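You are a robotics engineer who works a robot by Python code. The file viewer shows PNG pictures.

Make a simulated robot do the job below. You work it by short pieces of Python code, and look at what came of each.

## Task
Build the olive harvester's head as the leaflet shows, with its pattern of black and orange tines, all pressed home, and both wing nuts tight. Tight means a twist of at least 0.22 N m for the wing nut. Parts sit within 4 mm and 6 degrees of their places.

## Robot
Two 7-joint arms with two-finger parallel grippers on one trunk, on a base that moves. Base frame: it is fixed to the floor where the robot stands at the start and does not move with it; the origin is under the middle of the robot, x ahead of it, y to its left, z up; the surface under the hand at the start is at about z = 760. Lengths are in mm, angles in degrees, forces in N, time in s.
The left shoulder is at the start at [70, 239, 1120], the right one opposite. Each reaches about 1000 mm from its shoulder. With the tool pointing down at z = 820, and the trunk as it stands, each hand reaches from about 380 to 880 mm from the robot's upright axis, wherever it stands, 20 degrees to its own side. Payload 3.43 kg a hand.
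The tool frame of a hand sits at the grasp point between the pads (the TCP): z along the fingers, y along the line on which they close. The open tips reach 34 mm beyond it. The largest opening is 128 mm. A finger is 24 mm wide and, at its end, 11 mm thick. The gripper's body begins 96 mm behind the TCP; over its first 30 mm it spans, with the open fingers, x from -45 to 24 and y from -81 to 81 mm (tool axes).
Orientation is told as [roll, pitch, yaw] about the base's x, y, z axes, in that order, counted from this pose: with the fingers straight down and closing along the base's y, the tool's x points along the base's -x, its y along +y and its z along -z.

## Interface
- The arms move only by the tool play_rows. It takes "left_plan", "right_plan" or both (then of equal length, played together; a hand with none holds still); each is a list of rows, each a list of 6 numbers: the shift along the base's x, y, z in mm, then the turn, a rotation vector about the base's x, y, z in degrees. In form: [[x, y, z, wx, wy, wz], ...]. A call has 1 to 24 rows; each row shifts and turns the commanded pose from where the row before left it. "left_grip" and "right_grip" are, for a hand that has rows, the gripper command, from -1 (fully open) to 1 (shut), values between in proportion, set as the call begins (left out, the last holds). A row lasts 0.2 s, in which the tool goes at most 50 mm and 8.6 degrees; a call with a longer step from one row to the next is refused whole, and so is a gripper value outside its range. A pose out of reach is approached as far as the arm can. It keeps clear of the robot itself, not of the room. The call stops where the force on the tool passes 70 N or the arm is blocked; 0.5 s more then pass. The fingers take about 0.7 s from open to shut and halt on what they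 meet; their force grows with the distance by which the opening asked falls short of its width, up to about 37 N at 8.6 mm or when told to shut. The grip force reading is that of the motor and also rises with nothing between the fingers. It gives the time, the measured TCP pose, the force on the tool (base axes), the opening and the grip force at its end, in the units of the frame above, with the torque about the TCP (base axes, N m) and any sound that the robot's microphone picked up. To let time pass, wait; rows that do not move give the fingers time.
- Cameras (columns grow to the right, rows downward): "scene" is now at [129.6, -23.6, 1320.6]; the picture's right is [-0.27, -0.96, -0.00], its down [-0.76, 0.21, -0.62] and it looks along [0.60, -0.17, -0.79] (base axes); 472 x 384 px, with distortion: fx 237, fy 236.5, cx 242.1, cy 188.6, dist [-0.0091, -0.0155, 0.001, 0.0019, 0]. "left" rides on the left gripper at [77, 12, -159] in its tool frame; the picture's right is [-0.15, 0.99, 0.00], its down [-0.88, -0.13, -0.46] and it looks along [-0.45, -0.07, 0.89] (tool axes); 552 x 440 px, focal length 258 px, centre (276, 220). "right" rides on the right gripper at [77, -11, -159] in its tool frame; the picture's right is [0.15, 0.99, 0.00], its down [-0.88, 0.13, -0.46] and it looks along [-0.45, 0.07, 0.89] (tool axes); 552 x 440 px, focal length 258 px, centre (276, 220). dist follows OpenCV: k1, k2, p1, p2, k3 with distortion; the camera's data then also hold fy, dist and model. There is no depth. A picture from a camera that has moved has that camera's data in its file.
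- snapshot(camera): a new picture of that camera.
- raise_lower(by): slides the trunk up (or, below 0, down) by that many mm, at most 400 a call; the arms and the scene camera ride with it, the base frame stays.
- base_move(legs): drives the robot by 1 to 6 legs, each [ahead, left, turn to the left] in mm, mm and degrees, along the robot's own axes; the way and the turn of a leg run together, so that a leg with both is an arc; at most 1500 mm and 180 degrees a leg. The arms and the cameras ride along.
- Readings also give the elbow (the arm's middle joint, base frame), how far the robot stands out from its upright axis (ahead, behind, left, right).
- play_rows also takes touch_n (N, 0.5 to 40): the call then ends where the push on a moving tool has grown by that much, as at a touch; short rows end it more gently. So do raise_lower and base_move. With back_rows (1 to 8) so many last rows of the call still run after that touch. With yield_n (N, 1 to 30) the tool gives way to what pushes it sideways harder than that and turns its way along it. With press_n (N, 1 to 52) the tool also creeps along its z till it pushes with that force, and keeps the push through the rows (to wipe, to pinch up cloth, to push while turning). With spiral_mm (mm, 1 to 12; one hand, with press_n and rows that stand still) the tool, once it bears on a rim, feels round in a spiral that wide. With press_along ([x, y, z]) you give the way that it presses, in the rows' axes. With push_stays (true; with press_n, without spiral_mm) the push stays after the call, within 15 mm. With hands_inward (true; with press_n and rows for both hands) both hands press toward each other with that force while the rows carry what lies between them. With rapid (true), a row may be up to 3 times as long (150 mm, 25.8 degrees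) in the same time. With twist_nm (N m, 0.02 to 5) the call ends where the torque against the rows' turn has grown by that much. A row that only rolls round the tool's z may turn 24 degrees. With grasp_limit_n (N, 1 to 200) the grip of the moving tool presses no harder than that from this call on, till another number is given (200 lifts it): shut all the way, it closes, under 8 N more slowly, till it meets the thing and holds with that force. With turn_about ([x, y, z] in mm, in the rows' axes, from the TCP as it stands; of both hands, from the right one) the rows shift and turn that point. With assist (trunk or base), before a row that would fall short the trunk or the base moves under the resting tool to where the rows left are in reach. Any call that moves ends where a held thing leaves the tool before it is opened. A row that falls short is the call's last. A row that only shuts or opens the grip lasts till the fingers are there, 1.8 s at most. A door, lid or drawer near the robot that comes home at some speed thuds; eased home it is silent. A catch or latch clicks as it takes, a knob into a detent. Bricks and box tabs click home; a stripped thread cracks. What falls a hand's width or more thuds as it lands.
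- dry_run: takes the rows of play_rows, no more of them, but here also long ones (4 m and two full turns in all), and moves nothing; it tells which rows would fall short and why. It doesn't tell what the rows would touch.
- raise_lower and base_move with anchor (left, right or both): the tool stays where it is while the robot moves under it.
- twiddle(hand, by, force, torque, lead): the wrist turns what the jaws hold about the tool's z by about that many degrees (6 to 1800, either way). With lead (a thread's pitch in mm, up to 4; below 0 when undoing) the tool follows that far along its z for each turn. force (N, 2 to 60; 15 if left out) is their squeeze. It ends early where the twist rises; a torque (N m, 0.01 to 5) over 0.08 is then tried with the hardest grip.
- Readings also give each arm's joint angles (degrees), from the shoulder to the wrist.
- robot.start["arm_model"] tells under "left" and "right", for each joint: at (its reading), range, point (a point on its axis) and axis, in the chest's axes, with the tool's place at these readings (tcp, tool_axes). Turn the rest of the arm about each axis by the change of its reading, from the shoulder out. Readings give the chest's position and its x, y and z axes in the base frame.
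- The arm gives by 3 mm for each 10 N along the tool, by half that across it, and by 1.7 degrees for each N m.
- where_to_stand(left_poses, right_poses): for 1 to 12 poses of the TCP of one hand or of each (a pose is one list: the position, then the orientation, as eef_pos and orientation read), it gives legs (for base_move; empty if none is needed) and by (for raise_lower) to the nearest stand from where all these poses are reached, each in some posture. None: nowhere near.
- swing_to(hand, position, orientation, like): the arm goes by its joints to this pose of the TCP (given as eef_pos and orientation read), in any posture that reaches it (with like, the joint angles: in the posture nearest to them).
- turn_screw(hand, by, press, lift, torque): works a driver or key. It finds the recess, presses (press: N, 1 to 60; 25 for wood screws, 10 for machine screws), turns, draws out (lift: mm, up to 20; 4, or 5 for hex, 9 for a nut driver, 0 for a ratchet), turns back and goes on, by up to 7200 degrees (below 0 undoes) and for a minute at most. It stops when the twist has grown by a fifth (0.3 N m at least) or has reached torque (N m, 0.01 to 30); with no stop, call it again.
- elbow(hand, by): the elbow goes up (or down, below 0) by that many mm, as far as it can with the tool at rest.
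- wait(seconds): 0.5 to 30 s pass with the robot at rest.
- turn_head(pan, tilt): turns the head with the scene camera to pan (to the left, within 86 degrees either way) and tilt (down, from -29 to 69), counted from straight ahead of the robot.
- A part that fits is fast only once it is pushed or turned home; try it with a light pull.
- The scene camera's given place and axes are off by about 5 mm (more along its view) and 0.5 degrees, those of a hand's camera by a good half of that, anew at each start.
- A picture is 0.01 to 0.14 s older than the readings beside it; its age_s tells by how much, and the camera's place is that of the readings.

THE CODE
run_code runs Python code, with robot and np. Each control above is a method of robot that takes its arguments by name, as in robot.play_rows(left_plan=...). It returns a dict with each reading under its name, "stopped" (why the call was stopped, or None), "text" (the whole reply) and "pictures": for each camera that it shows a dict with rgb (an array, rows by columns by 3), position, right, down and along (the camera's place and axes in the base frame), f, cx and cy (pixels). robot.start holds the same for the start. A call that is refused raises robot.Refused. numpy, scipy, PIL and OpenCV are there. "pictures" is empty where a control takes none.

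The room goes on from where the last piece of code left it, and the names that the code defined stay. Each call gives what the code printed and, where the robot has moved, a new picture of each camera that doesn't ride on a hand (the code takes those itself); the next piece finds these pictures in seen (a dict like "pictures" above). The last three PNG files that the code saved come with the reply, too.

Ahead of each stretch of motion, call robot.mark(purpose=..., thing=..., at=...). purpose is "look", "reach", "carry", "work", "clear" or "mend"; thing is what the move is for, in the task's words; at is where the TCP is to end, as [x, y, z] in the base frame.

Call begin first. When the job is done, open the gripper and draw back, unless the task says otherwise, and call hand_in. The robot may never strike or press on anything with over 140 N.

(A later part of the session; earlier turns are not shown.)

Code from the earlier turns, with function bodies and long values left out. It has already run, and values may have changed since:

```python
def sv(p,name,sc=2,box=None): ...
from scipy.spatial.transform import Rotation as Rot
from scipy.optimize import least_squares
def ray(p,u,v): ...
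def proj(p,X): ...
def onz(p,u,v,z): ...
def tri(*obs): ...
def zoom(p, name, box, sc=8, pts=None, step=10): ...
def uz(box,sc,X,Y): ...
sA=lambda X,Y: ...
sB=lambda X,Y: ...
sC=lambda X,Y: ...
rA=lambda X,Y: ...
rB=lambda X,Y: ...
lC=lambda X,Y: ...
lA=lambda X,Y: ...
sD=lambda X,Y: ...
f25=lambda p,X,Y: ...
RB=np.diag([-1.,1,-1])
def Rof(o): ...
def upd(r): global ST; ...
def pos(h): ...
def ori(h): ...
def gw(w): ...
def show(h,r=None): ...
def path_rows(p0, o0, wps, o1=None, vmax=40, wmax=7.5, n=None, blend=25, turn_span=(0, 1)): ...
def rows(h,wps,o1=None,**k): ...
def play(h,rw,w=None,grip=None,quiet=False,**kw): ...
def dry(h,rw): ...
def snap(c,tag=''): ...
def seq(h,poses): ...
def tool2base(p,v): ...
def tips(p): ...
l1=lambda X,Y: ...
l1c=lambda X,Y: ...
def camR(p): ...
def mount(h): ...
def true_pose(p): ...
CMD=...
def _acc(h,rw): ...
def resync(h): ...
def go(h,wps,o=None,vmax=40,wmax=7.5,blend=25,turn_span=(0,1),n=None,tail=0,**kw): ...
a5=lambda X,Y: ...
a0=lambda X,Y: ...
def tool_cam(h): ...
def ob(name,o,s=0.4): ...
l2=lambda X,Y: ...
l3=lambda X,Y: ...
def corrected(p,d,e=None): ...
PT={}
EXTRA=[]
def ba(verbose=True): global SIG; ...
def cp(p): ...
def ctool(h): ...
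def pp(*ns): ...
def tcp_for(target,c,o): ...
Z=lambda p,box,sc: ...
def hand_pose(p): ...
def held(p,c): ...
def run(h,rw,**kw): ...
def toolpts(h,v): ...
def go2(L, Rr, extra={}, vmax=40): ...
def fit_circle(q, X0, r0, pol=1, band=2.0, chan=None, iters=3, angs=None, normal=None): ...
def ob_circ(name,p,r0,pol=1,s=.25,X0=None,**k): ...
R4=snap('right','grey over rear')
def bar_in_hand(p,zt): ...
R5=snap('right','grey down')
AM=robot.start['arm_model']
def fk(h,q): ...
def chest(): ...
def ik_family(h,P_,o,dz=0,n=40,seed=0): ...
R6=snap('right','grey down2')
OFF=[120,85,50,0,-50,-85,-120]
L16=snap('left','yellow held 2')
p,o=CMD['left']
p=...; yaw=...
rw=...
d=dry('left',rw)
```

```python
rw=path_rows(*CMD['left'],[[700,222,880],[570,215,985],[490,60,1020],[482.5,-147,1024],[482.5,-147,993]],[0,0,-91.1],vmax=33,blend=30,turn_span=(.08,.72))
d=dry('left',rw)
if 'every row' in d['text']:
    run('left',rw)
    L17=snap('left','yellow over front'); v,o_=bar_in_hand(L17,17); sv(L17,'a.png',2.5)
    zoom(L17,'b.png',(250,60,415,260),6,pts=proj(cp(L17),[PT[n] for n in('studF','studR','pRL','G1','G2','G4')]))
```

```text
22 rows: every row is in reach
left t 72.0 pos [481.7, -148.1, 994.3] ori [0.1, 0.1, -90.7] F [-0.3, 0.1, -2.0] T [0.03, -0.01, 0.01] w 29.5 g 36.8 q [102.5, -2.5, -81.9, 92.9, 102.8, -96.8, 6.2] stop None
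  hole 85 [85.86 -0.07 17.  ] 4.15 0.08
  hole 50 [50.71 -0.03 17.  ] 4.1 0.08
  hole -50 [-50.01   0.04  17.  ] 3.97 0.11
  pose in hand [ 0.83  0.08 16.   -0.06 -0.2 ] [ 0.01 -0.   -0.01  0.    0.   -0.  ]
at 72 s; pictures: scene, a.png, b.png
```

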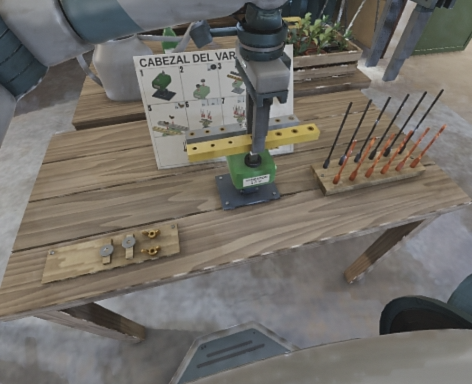

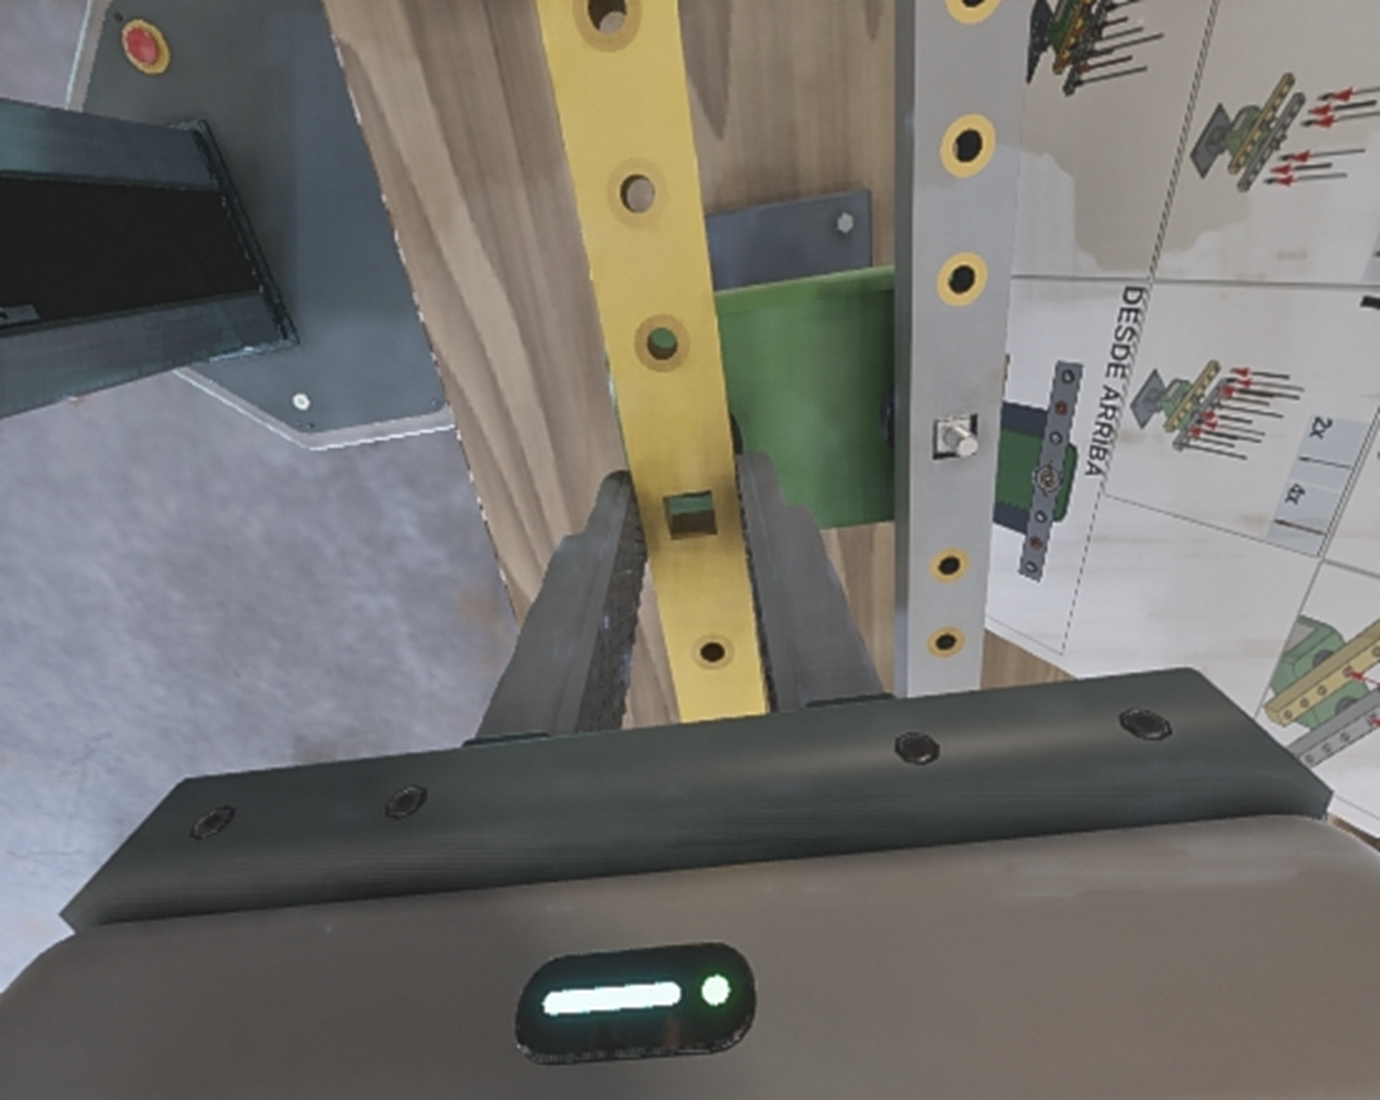

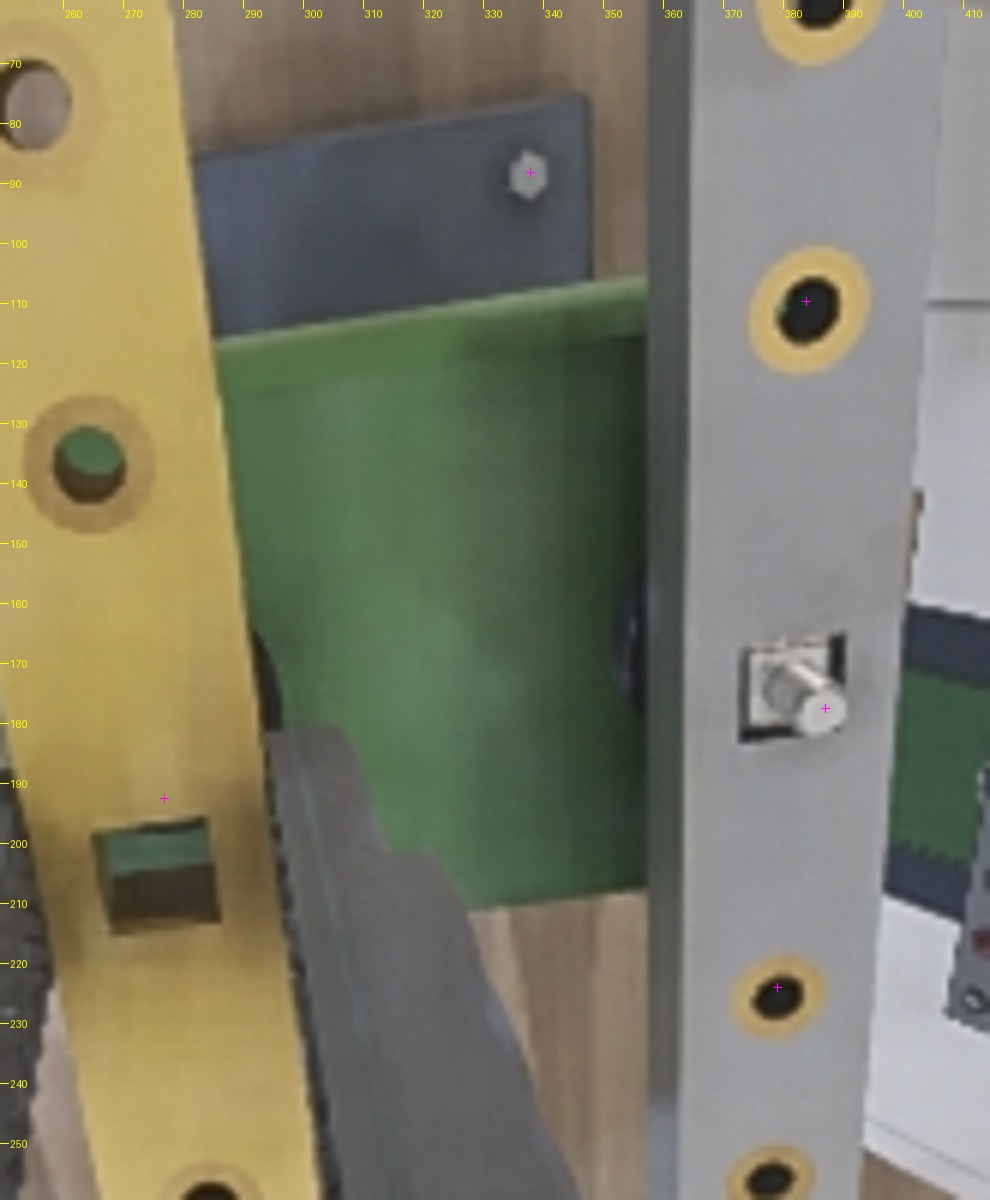

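```python
z=Z(L17,(250,60),6); ob('pRL',z(528,175),.3); ob('studR',z(821,710),.3)
for i in(1,2,4,5): ob_circ('G%d'%i,L17,7.4,1,band=3,chan=[-1,0,1])
def bar_con(pre,idx):
    def f(G):
        a,b=G('%s%d'%(pre,idx[0])),G('%s%d'%(pre,idx[-1])); L=OFF[idx[0]]-OFF[idx[-1]]; out=[(np.linalg.norm(a-b)-L)/.15]
        for i in idx[1:-1]: out+=list((G('%s%d'%(pre,i))-(b+(a-b)*(OFF[i]-OFF[idx[-1]])/L))/.1)
        return np.array(out)
    return f
EXTRA.append(bar_con('G',[1,2,4,5,6])); EXTRA.append(bar_con('g',[0,1,2,3,4,5,6]))
PT['rgF']=np.r_[PT['sqF'][:2],918]
for p in (R4,R5,R6):
    # far side of the outer rim is the ring's top edge
    c_,r_,e_,n_=fit_circle(cp(p),PT['rgF'],19,1,band=3,angs=np.arange(70,190,6)); print(c_,r_,e_,n_)
ba(); pp('sqF','sqR','studF','studR','G1','G2','G4','G5','G6','g3')
v,o_=bar_in_hand(L17,17); cb=np.array([v[0],v[1],v[2]+20]); t,R=hand_pose(L17)
print('bottom',held(L17,cb),'ori',Rot.from_matrix(R@RB).as_euler('xyz',degrees=True),CMD['left'])
def circ_pts(c,r,n=24): a=np.linspace(0,2*np.pi,n,endpoint=False); return np.array(c)+r*np.stack([np.cos(a),np.sin(a),0*a],1)
zoom(R6,'a.png',(345,170,415,240),14,pts=proj(cp(R6),np.r_[circ_pts([*PT['sqF'][:2],918],19),circ_pts([*PT['sqF'][:2],910],19)]))
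```

```text
G1 shift [ 0.43 -0.98] r 7.45 e 0.04 n 48
G2 shift [ 0.39 -1.2 ] r 7.44 e 0.03 n 48
G4 shift [ 0.3  -1.85] r 7.37 e 0.08 n 48
G5 shift [ 0.24 -2.1 ] r 7.39 e 0.07 n 48
[ 481.15 -145.16  918.  ] 19.230392007945884 0.6010669641332914 19
[ 481.67 -145.39  918.  ] 19.07449753345853 0.4085139018920058 19
[ 481.74 -145.13  918.  ] 19.083981059066215 0.46024119068366265 20
rms 0.40194788479484567 {'left': array([ 1.13, -0.64, -1.21, -0.  , -0.22, -0.07]), 'right': array([-0.31,  1.08,  0.35, -0.24,  0.01,  0.07]), 'scene': array([ 0.34, -0.55,  2.78, -0.32,  0.09, -0.2 ])} sig [0.39 0.75 1.17 0.09 0.09 0.07 0.37 0.77 1.15 0.09 0.1  0.08 1.47 2.22 1.27 0.21 0.13 0.11]
sqF [ 482.3 -146.7  937.6] [0.3 0.5 1.4]
sqR [ 572.3 -148.3  937.6] [0.3 0.4 1.4]
studF [ 482.3 -146.7  951.7] [0.3 0.4 1.3]
studR [ 572.2 -148.3  951.6] [0.3 0.4 1.3]
G1 [573.6 -63.7 941.7] [0.4 0.4 1.4]
G2 [572.9 -98.6 941.6] [0.4 0.4 1.4]
G4 [ 571.1 -198.6  941.2] [0.3 0.4 1.4]
G5 [ 570.4 -233.6  941.1] [0.3 0.4 1.4]
G6 [ 569.7 -268.6  941. ] [0.4 0.4 1.5]
g3 [ 363.7 -464.4  780.4] [0.5 0.6 1.3]
  hole 85 [86.02 -0.1  17.  ] 4.14 0.08
  hole 50 [50.91 -0.06 17.  ] 4.1 0.08
  hole -50 [-49.72   0.01  17.  ] 3.96 0.11
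  pose in hand [ 1.    0.03 16.22 -0.06 -0.23] [ 0.01 -0.   -0.01  0.    0.   -0.  ]
bottom [ 481.53 -147.01  957.85] ori [ -0.01   0.09 -90.85] [array([ 482.5, -147. ,  993. ]), array([  0. ,   0. , -91.1])]
at 72 s; pictures: a.png
```

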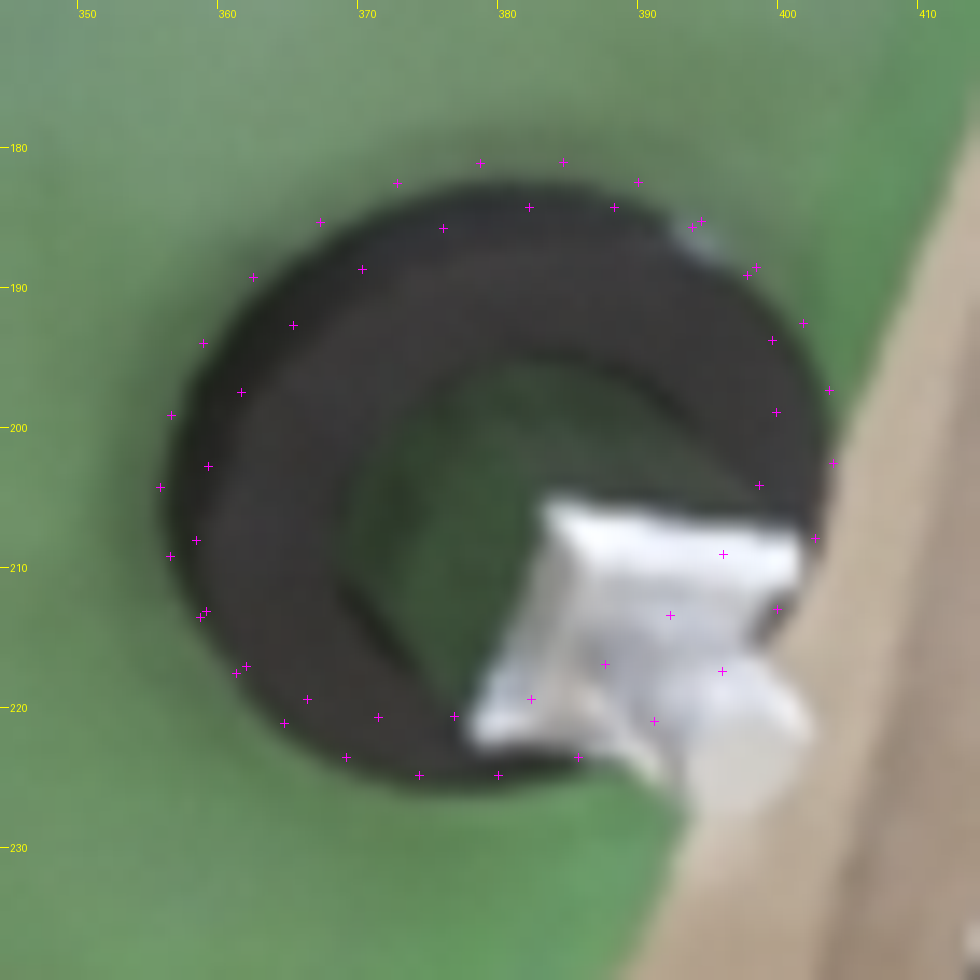

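```python
rw=[[.6,.2,-4,0,0,-.2]]+[[0,0,-4,0,0,0]]*10
d=dry('left',rw)
r=run('left',rw,touch_n=8)
L18=snap('left','yellow down')
zoom(L18,'a.png',(235,110,430,280),7,pts=proj(cp(L18),[PT[n] for n in('studF','studR','G2','G4')]))
print(held(L18,cb))
```

```text
11 rows: every row is in reach
left t 73.9 pos [485.1, -147.3, 975.6] ori [-0.2, 0.1, -91.3] F [0.6, 0.3, 0.0] T [0.0, -0.03, -0.02] w 29.5 g 36.7 q [100.8, -2.2, -82.8, 93.3, 101.2, -96.1, 5.5] stop stopped in row 7 (left hand): the force on the tool changed by as much as was asked; the commanded pose now lies on the row's line, as far along as the tool got
   >> ["stopped in row 7 (left hand): the force on the tool changed by as much as was asked; the commanded pose now lies on the row's line, as far along as the tool got"]
[ 486.21 -146.04  940.07]
at 74 s; pictures: scene, a.png
```

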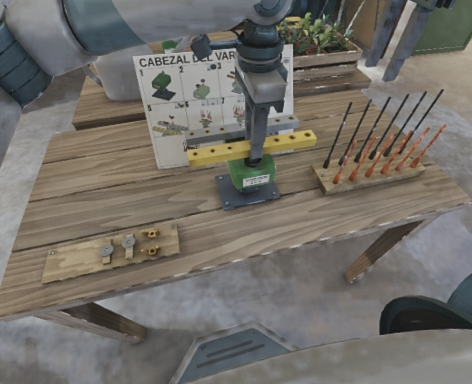

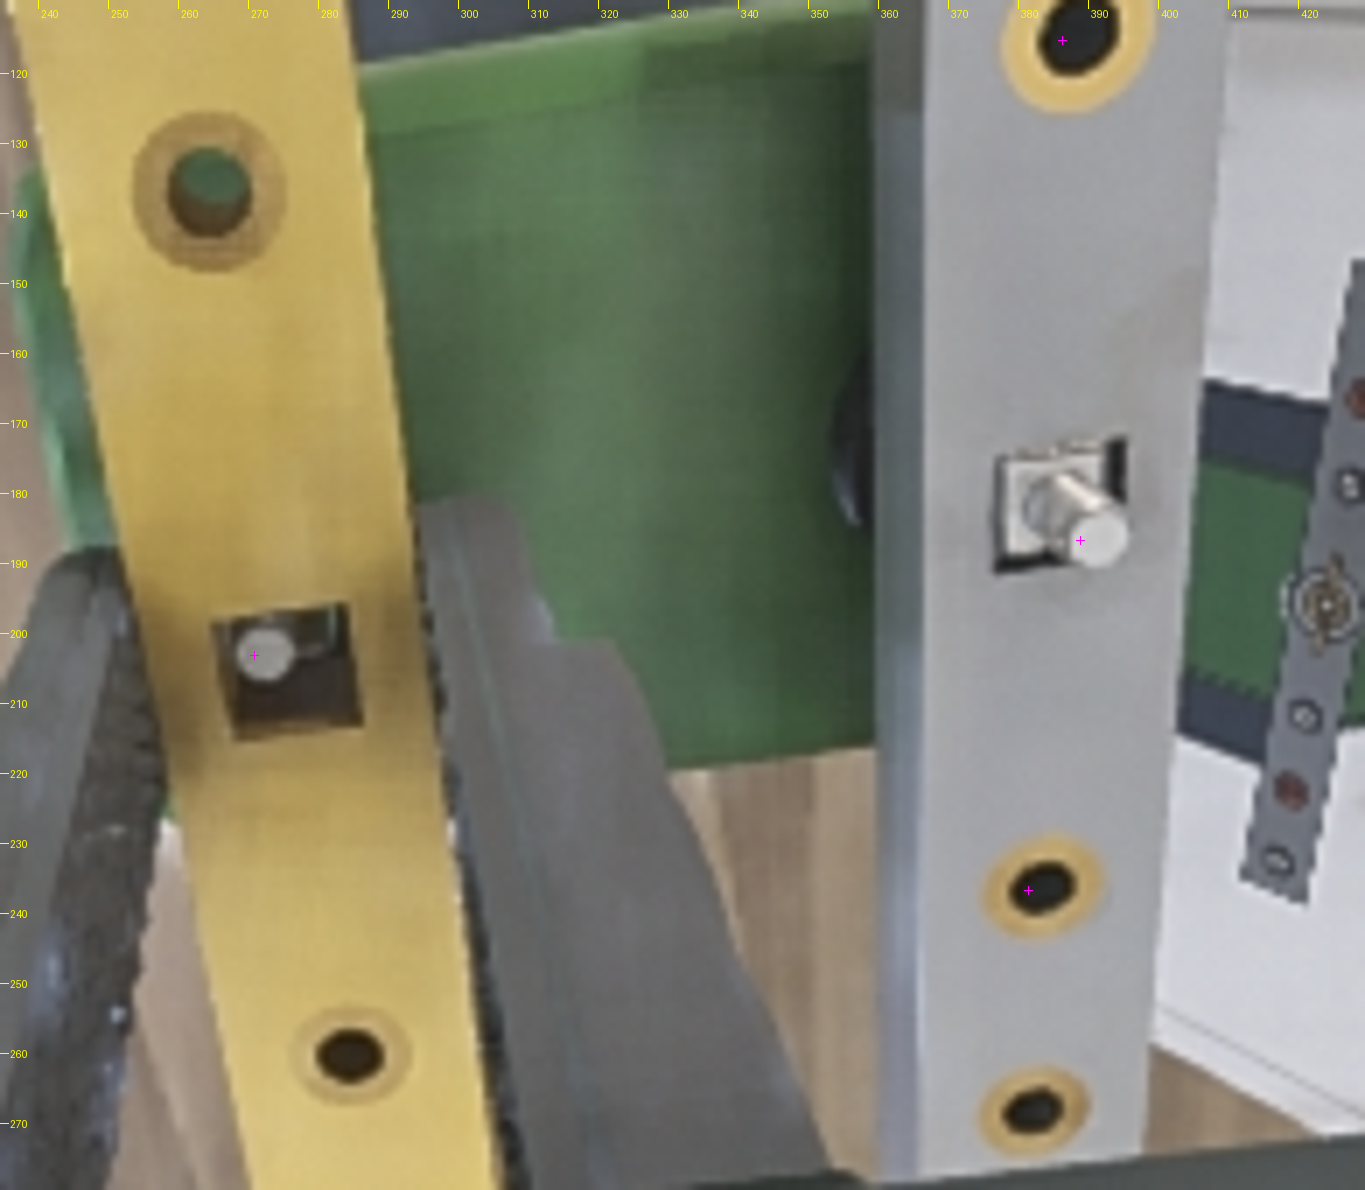

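```python
z=Z(L18,(235,110),7); ob('studF',z(265,654),.3); ob('studR',z(1098,539),.3)
for i in(2,4,5): ob_circ('G%d'%i,L18,7.4,1,band=3,chan=[-1,0,1])
ba(); v,o_=bar_in_hand(L18,17); cb=np.array([v[0],v[1],v[2]+20]); d=PT['sqF']-held(L18,cb); print(d,CMD['left'],hand_pose(L18)[0])
r=run('left',[[d[0]*.6,d[1]*.6,.7,0,0,0],[d[0]*.4,d[1]*.4,0,0,0,0]]+[[0,0,-3,0,0,0]]*9,touch_n=8)
L19=snap('left','yellow down 2')
zoom(L19,'a.png',(235,110,430,280),7,pts=proj(cp(L19),[PT[n] for n in('studF','studR','G2','G4')]))
print(held(L19,cb))
```

```text
G2 shift [1.56 0.34] r 7.39 e 0.03 n 48
G4 shift [ 1.78 -0.01] r 7.36 e 0.08 n 48
G5 shift [ 1.86 -0.19] r 7.32 e 0.13 n 48
rms 0.4084387908379455 {'left': array([ 1.08, -0.59, -1.13,  0.  , -0.23, -0.07]), 'right': array([-0.34,  1.14,  0.3 , -0.24,  0.02,  0.07]), 'scene': array([ 0.3 , -0.6 ,  2.83, -0.33,  0.1 , -0.2 ])} sig [0.39 0.74 1.16 0.09 0.09 0.07 0.37 0.77 1.15 0.09 0.1  0.08 1.46 2.22 1.27 0.21 0.13 0.11]
  hole 85 [85.95 -0.11 17.  ] 4.15 0.06
  hole 50 [50.86 -0.08 17.  ] 4.11 0.09
  hole -50 [-49.74  -0.02  17.  ] 3.97 0.12
  pose in hand [ 0.94  0.   16.28 -0.06 -0.25] [ 0. -0. -0.  0.  0. -0.]
[-2.64 -0.4  -1.83] [array([ 483.1, -146.8,  975.6]), array([  0. ,   0. , -91.3])] [ 485.05 -147.28  975.8 ]
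left t 76.6 pos [482.5, -148.8, 956.7] ori [0.2, 0.3, -91.2] F [2.4, 2.1, -0.2] T [0.01, -0.06, -0.01] w 29.5 g 36.9 q [99.4, -2.4, -83.9, 94.6, 99.5, -95.1, 6.6] stop stopped in row 11 (left hand): the force on the tool changed by as much as was asked; the commanded pose now lies on the row's line, as far along as the tool got
   >> ["stopped in row 11 (left hand): the force on the tool changed by as much as was asked; the commanded pose now lies on the row's line, as far along as the tool got"]
[ 481.94 -148.03  921.29]
at 77 s; pictures: scene, a.png
```

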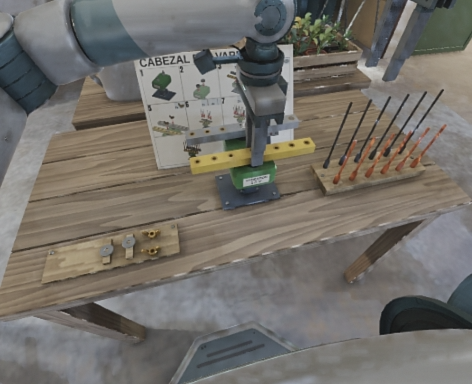

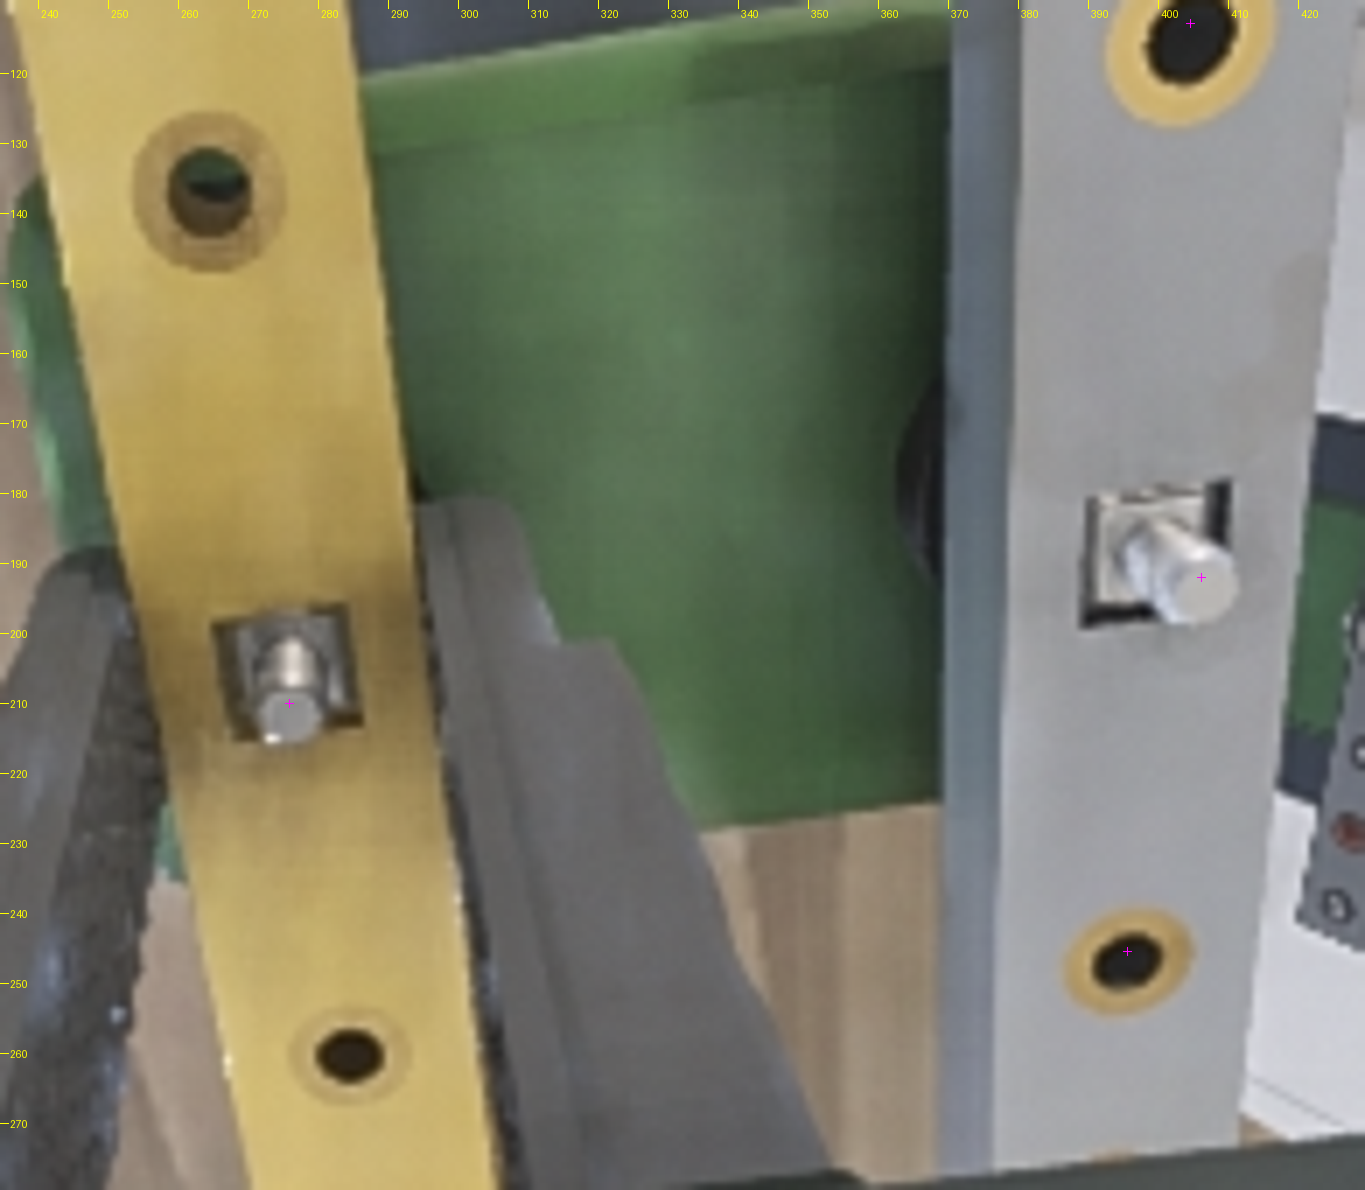

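```python
z=Z(L19,(235,110),7); ob('studF',z(289,718),.3); ob('studR',z(1198,585),.3)
def best_margin(h,P_,o,dz,q0):
    cpos,CR=chest(); cpos=cpos+[0,0,dz]; rg=np.array(AM[h]['range']); Pt=CR.T@(np.array(P_)-cpos); Rt=CR.T@Rof(o)
    mid=rg.mean(1); half=(rg[:,1]-rg[:,0])/2
    def f(q):
        p,R,_=fk(h,q); return np.r_[p-Pt,Rot.from_matrix(R@Rt.T).as_rotvec()*300,((q-mid)/half)**4*2]
    s=least_squares(f,q0); q=s.x; return q.round(0),np.minimum(q-rg[:,0],rg[:,1]-q).min().round(0),np.linalg.norm(s.fun[:6]).round(1)
for dz in (100,200,280,350):
    print('dz',dz)
    for P_ in ([463,-631,924],[523,-382,924],[523,-632,1120],[574,-28,1120],[484,-27,1120],[480,-267,1120]):
        print('  R',P_,*best_margin('right',P_,[0,0,89],dz,np.array([80,45,-70,100,95,-95,-30.])))
    for P_ in ([398,115,810],[424,214,810],[572,-148,985],[482,-147,985]):
        print('  L',P_,*best_margin('left',P_,[0,0,-60],dz,np.array([80,25,-70,100,95,-95,0.])))
```

```text
dz 100
  R [463, -631, 924] [ 75.  87. -78.  98.  89. -87. -78.] 28.0 0.0
  R [523, -382, 924] [ 93.  65. -98. 114.  89. -85. -40.] 30.0 0.0
  R [523, -632, 1120] [ 126.   74. -111.   82.   98. -105.  -82.] 10.0 0.0
  R [574, -28, 1120] [ 116.   18. -101.   94.  114.  -86.  -16.] 29.0 0.0
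  R [484, -27, 1120] [118.  21. -98. 111. 116. -84.  -2.] 31.0 0.0
  R [480, -267, 1120] [ 123.   53. -104.  120.  113.  -91.  -24.] 24.0 0.0
  L [398, 115, 810] [  79.   33. -105.  132.   69.  -81.   42.] 12.0 0.0
  L [424, 214, 810] [  76.   49. -100.  132.   69.  -81.   25.] 12.0 0.0
  L [572, -148, 985] [ 99.  -4. -98.  79. 101. -83.  21.] 19.0 0.0
  L [482, -147, 985] [102.  -3. -98.  96. 101. -81.  37.] 20.0 0.0
dz 200
  R [463, -631, 924] [ 56.  84. -72.  95.  85. -74. -78.] 41.0 0.0
  R [523, -382, 924] [ 75.  64. -92. 111.  79. -79. -40.] 33.0 0.0
  R [523, -632, 1120] [ 107.   78. -101.   87.   93.  -96.  -80.] 19.0 0.0
  R [574, -28, 1120] [ 106.   19. -101.   99.  104.  -82.  -11.] 33.0 0.0
  R [484, -27, 1120] [ 108.   21. -100.  115.  104.  -80.    3.] 29.0 0.0
  R [480, -267, 1120] [ 110.   55. -103.  125.  101.  -86.  -20.] 19.0 0.0
  L [398, 115, 810] [  64.   33. -102.  124.   56.  -81.   36.] 20.0 0.0
  L [424, 214, 810] [ 60.  47. -96. 123.  57. -79.  20.] 21.0 0.0
  L [572, -148, 985] [ 88.  -4. -98.  78.  90. -82.  22.] 19.0 0.0
  L [482, -147, 985] [  89.   -3. -100.   95.   89.  -80.   38.] 20.0 0.0
dz 280
  R [463, -631, 924] [ 44.  79. -68.  89.  82. -67. -79.] 48.0 0.0
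  R [523, -382, 924] [ 63.  61. -87. 106.  71. -74. -42.] 38.0 0.0
  R [523, -632, 1120] [ 90.  79. -92.  88.  90. -88. -80.] 27.0 0.0
  R [574, -28, 1120] [  97.   19. -101.  100.   95.  -80.   -9.] 35.0 0.0
  R [484, -27, 1120] [  98.   21. -102.  116.   93.  -79.    6.] 28.0 0.0
  R [480, -267, 1120] [  97.   55. -101.  126.   90.  -83.  -18.] 18.0 0.0
  L [398, 115, 810] [ 52.  32. -98. 114.  48. -80.  28.] 30.0 0.0
  L [424, 214, 810] [ 48.  44. -91. 114.  50. -76.  15.] 30.0 0.0
  L [572, -148, 985] [ 79.  -5. -97.  74.  81. -81.  20.] 18.0 0.0
  L [482, -147, 985] [  79.   -3. -100.   91.   79.  -81.   36.] 20.0 0.0
dz 350
  R [463, -631, 924] [ 36.  74. -65.  82.  79. -61. -81.] 54.0 0.0
  R [523, -382, 924] [ 53.  57. -82.  99.  66. -70. -44.] 45.0 0.0
  R [523, -632, 1120] [ 76.  78. -85.  86.  87. -81. -80.] 34.0 0.0
  R [574, -28, 1120] [  89.   19. -101.   99.   87.  -79.   -9.] 36.0 0.0
  R [484, -27, 1120] [  89.   20. -103.  115.   84.  -79.    6.] 29.0 0.0
  R [480, -267, 1120] [ 85.  55. -99. 125.  81. -81. -18.] 19.0 0.0
  L [398, 115, 810] [ 41.  30. -92. 104.  42. -77.  21.] 38.0 0.0
  L [424, 214, 810] [ 39.  41. -85. 104.  44. -72.   8.] 40.0 0.0
  L [572, -148, 985] [ 70.  -6. -96.  68.  72. -80.  17.] 17.0 0.0
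  L [482, -147, 985] [ 70.  -3. -99.  86.  70. -81.  33.] 20.0 0.0
at 77 s; pictures: none, as the robot has not moved
```

```python
robot.mark(purpose='clear',thing='yellow bar',at=[482,-146,1000])
run('left',[[0]*6],w=42)
robot.mark(purpose='reach',thing='washer',at=[424,214,810])
print(PT['w1'],PT['w2'])
rw=path_rows(*CMD['left'],[[482,-146,1015],[450,60,1000],[424,214,900],[424,214,840]],[0,0,-1.5],vmax=38,blend=35,turn_span=(.13,.88))
d=dry('left',rw)
if 'every row' in d['text']:
    run('left',rw)
    L20=snap('left','washer1 pre'); sv(L20,'a.png',2.5)
    zoom(L20,'b.png',(190,120,440,250),5,pts=proj(cp(L20),[PT[n] for n in('w1','w2')]))
```

```text
left t 77.3 pos [480.8, -148.9, 956.2] ori [0.0, -0.2, -91.3] F [0.0, -0.6, 0.3] T [0.0, -0.03, 0.01] w 41.7 g 0.0 q [99.2, -2.2, -83.7, 94.8, 99.4, -94.8, 6.7] stop None
[424.33 214.26 779.39] [431.5  165.38 779.25]
18 rows: every row is in reach
left t 81.4 pos [423.2, 214.8, 841.6] ori [0.0, 0.0, -1.4] F [-0.1, -0.8, -0.6] T [-0.01, 0.0, 0.01] w 41.7 g 0.0 q [91.8, 50.6, -94.7, 137.1, 88.1, -86.8, 85.1] stop None
at 81 s; pictures: scene, a.png, b.png
```

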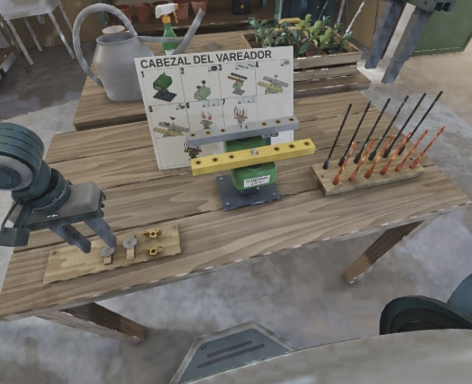

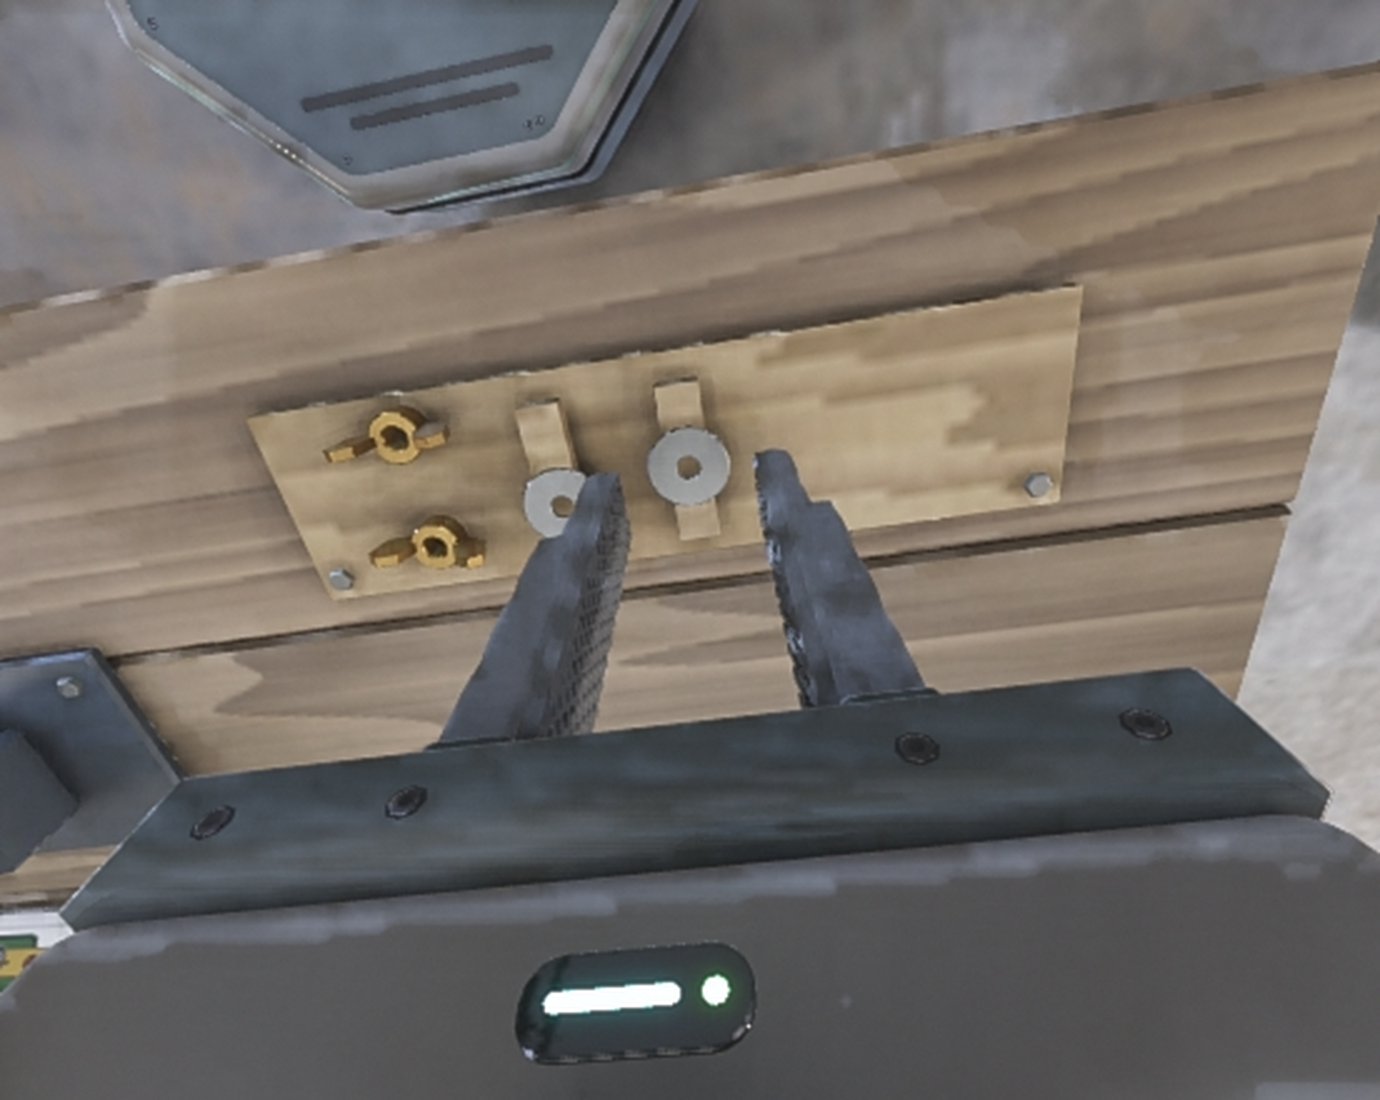

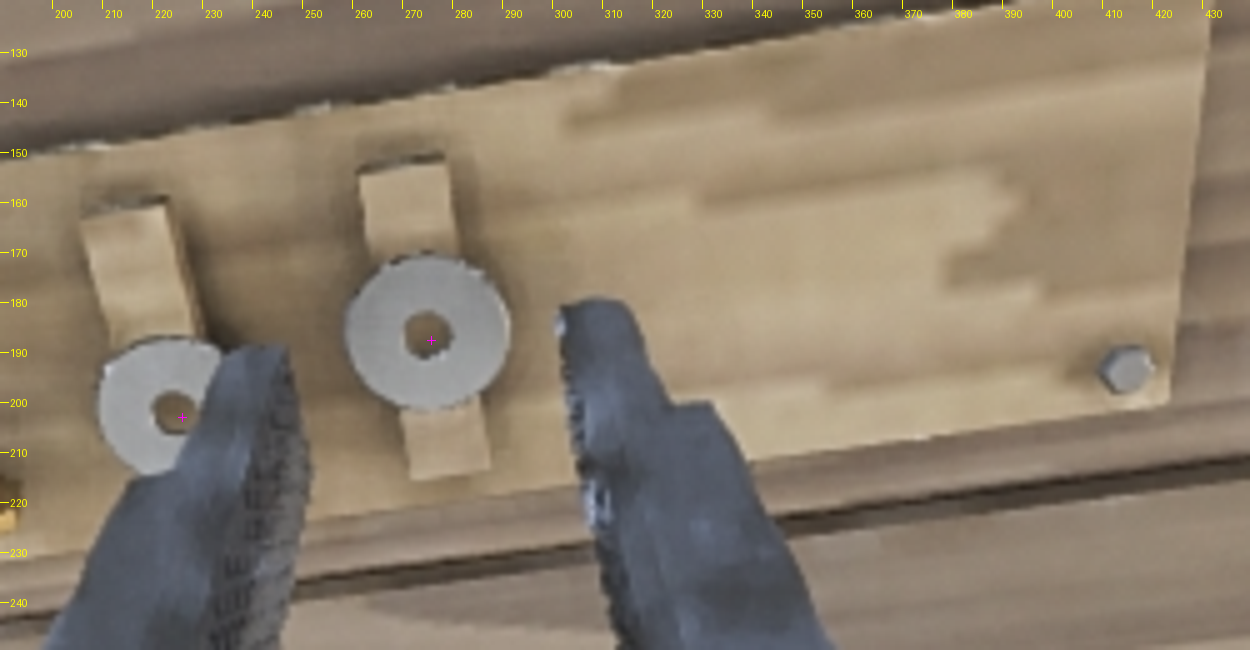

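```python
z=Z(L20,(190,120),5); ob('w1',z(428,334),.3); ob('w2',z(174,412),.4); ob('trayS1',z(1127,370),.3)
zoom(L20,'a.png',(120,150,205,245),13,step=5,pts=proj(cp(L20),[PT['trayS2']]))
zoom(L20,'b.png',(10,255,50,295),13,step=5,pts=proj(cp(L20),[PT['pFL']]))
S2=snap('scene'); zoom(S2,'c.png',(130,218,175,262),22,step=5)
```

```text
at 81 s; pictures: a.png, b.png, c.png
```

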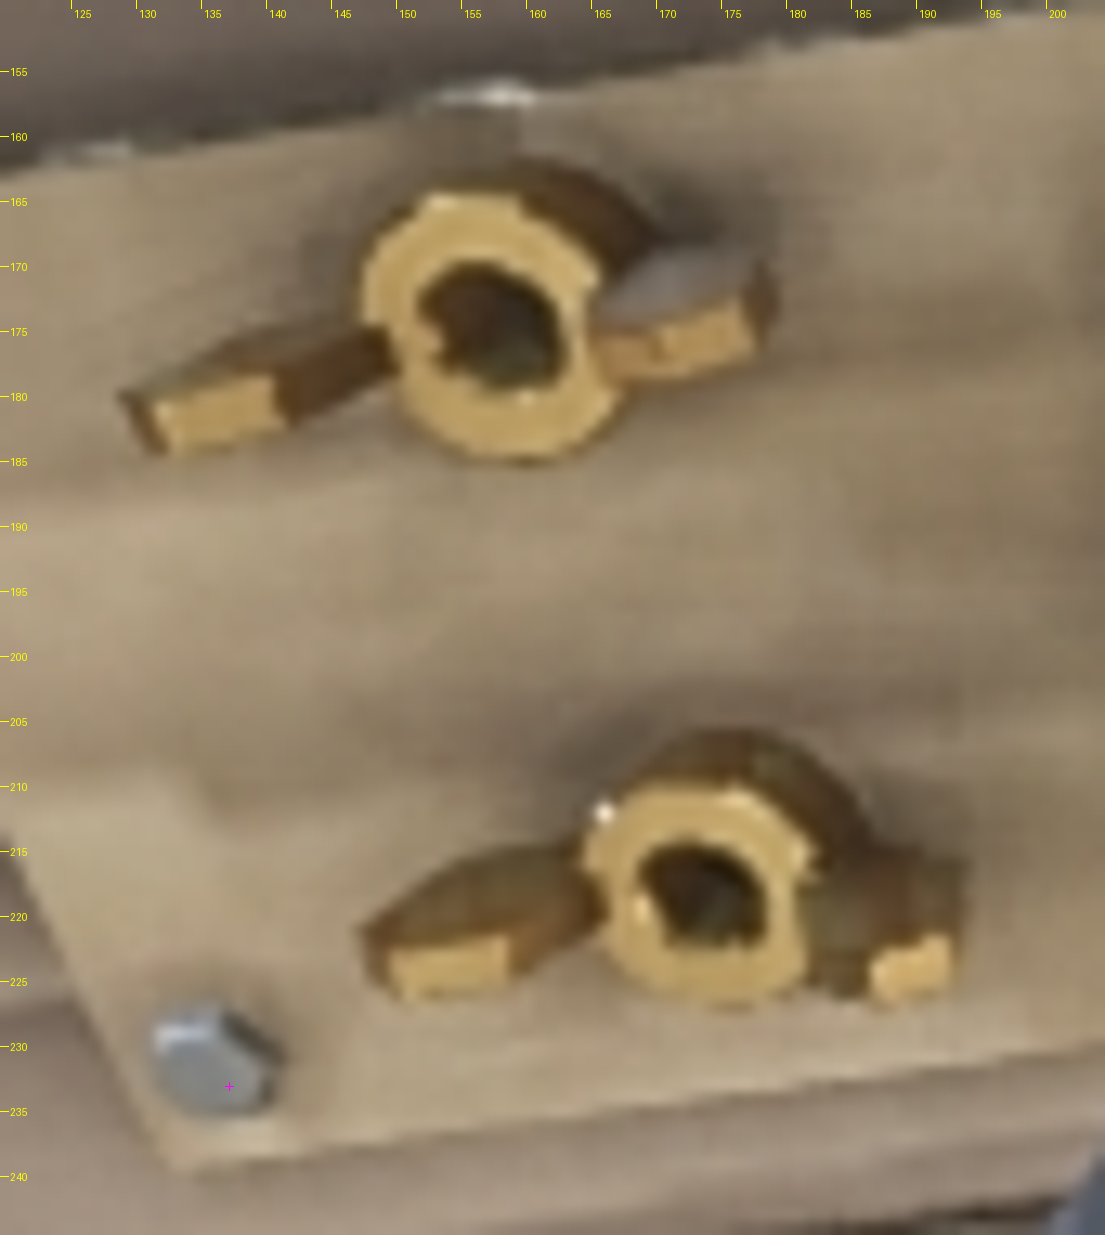

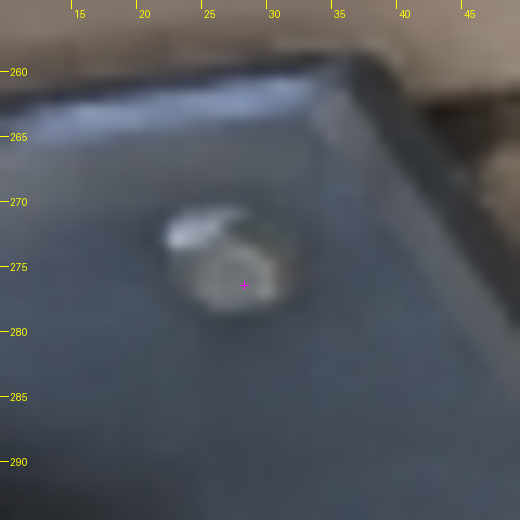

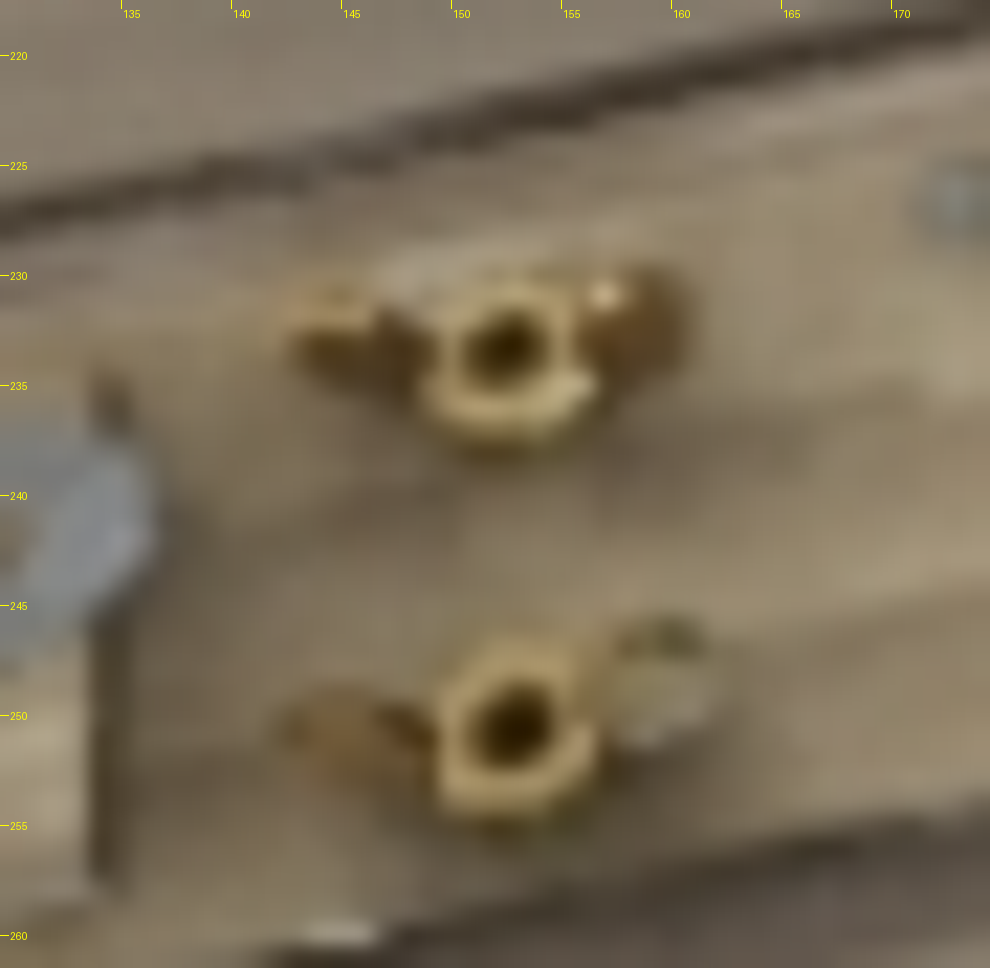

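```python
z=Z(L20,(120,150),13); ob('trayS2',z(211,1066),.4); ob('nA',z(492,325),.3); ob('nB',z(703,895),.3)
ob('nA',sA(931,330),.3); ob('nB',sA(927,196),.3)
z2=Z(L20,(10,255),13); ob('pFL',z2(222,265),.5)
z3=Z(S2,(130,218),22); ob('nA',z3(517,728),.3); ob('nB',z3(507,347),.3); ob('trayS2',z3(957,200),.4)
ba(); pp('w1','w2','nA','nB','trayS1','trayS2')
zq=Z(cp(L20),(120,150),13)
for n,(a,b),(e1,e2) in [('nA',((218,412),(703,338)),((160,428),(752,327))),('nB',((450,966),(911,967)),((395,975),(952,962)))]:
    for zz in (784,787,790):
        A,B=onz(*zq(*a),zz),onz(*zq(*b),zz); print(n,zz,'mid',(A+B)/2,'ang',np.degrees(np.arctan2(*(B-A)[[1,0]])),'span',np.linalg.norm(onz(*zq(*e1),zz)-onz(*zq(*e2),zz)))
print(fit_circle(cp(L20),PT['nA'],8.5,-1,band=2,chan=[1,0,-1]),fit_circle(cp(L20),PT['w1'],15,-1,chan=[-1,0,1]),fit_circle(cp(L20),PT['w1'],4.3,1,band=1.5,chan=[-1,0,1]))
print(hand_pose(L20)[0],CMD['left'])
```

```text
rms 0.42154654911095607 {'left': array([ 1.06, -0.42, -1.05, -0.01, -0.22, -0.1 ]), 'right': array([-0.33,  0.96,  0.17, -0.23,  0.02,  0.04]), 'scene': array([ 1.01, -0.99,  2.85, -0.36,  0.08, -0.21])} sig [0.37 0.72 1.15 0.09 0.08 0.06 0.37 0.76 1.14 0.09 0.1  0.08 1.4  2.   1.25 0.19 0.12 0.11]
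w1 [424.2 214.2 779.6] [0.4 0.5 1.5]
w2 [431.4 164.7 779.1] [0.5 0.6 1.6]
nA [395.5 112.5 779.1] [0.5 0.6 1.6]
nB [439.9 111.5 779.2] [0.6 0.6 1.6]
trayS1 [456.6 343.8 771.4] [0.4 0.5 1.5]
trayS2 [451.3  63.3 771.2] [0.5 0.5 1.5]
nA 784 mid [397.46 111.5  784.  ] ang 88.94835317605434 span 42.347396810609084
nA 787 mid [396.76 113.13 787.  ] ang 88.9483531760544 span 41.76460192367012
nA 790 mid [396.05 114.76 790.  ] ang 88.94835317605438 span 41.18180703673113
nB 784 mid [443.25 110.32 784.  ] ang 80.1830101475711 span 41.481929731722424
nB 787 mid [441.92 111.96 787.  ] ang 80.18301014757125 span 40.9110456073421
nB 790 mid [440.58 113.6  790.  ] ang 80.1830101475711 span 40.34016148296181
(array([396.02, 112.59, 779.14]), np.float64(9.108765420025252), 0.28883252824167127, 47) (array([424.14, 214.  , 779.58]), np.float64(15.188900641360235), 0.12319707517620455, 48) (array([424.01, 214.  , 779.58]), np.float64(3.907808858147525), 0.09238950152902008, 48)
[423.75 215.35 842.43] [array([424., 214., 840.]), array([ 0. ,  0. , -1.5])]
at 81 s; pictures: none, as the robot has not moved
```

```python
go('left',[424.3,213.2,807.7],vmax=11)
run('left',[[0]*6],grip=1,grasp_limit_n=16)
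L21=snap('left','washer1 held'); print(hand_pose(L21)[0])
zoom(L21,'a.png',(235,165,315,235),14,step=5,pts=proj(cp(L21),[PT['w1']]))
```

```text
left t 82.6 pos [425.0, 211.9, 809.4] ori [-0.1, 0.0, -1.5] F [-0.8, -0.5, 0.2] T [-0.01, 0.02, 0.0] w 41.7 g 0.2 q [88.0, 49.9, -96.5, 136.4, 83.1, -85.3, 85.4] stop None
left t 83.9 pos [424.9, 212.4, 809.1] ori [-0.1, 0.2, -1.4] F [0.1, -0.2, 0.9] T [0.0, -0.04, 0.02] w 29.1 g 14.9 q [88.0, 49.9, -96.5, 136.3, 83.2, -85.4, 85.3] stop None
[425.58 212.48 810.13]
at 84 s; pictures: scene, a.png
```

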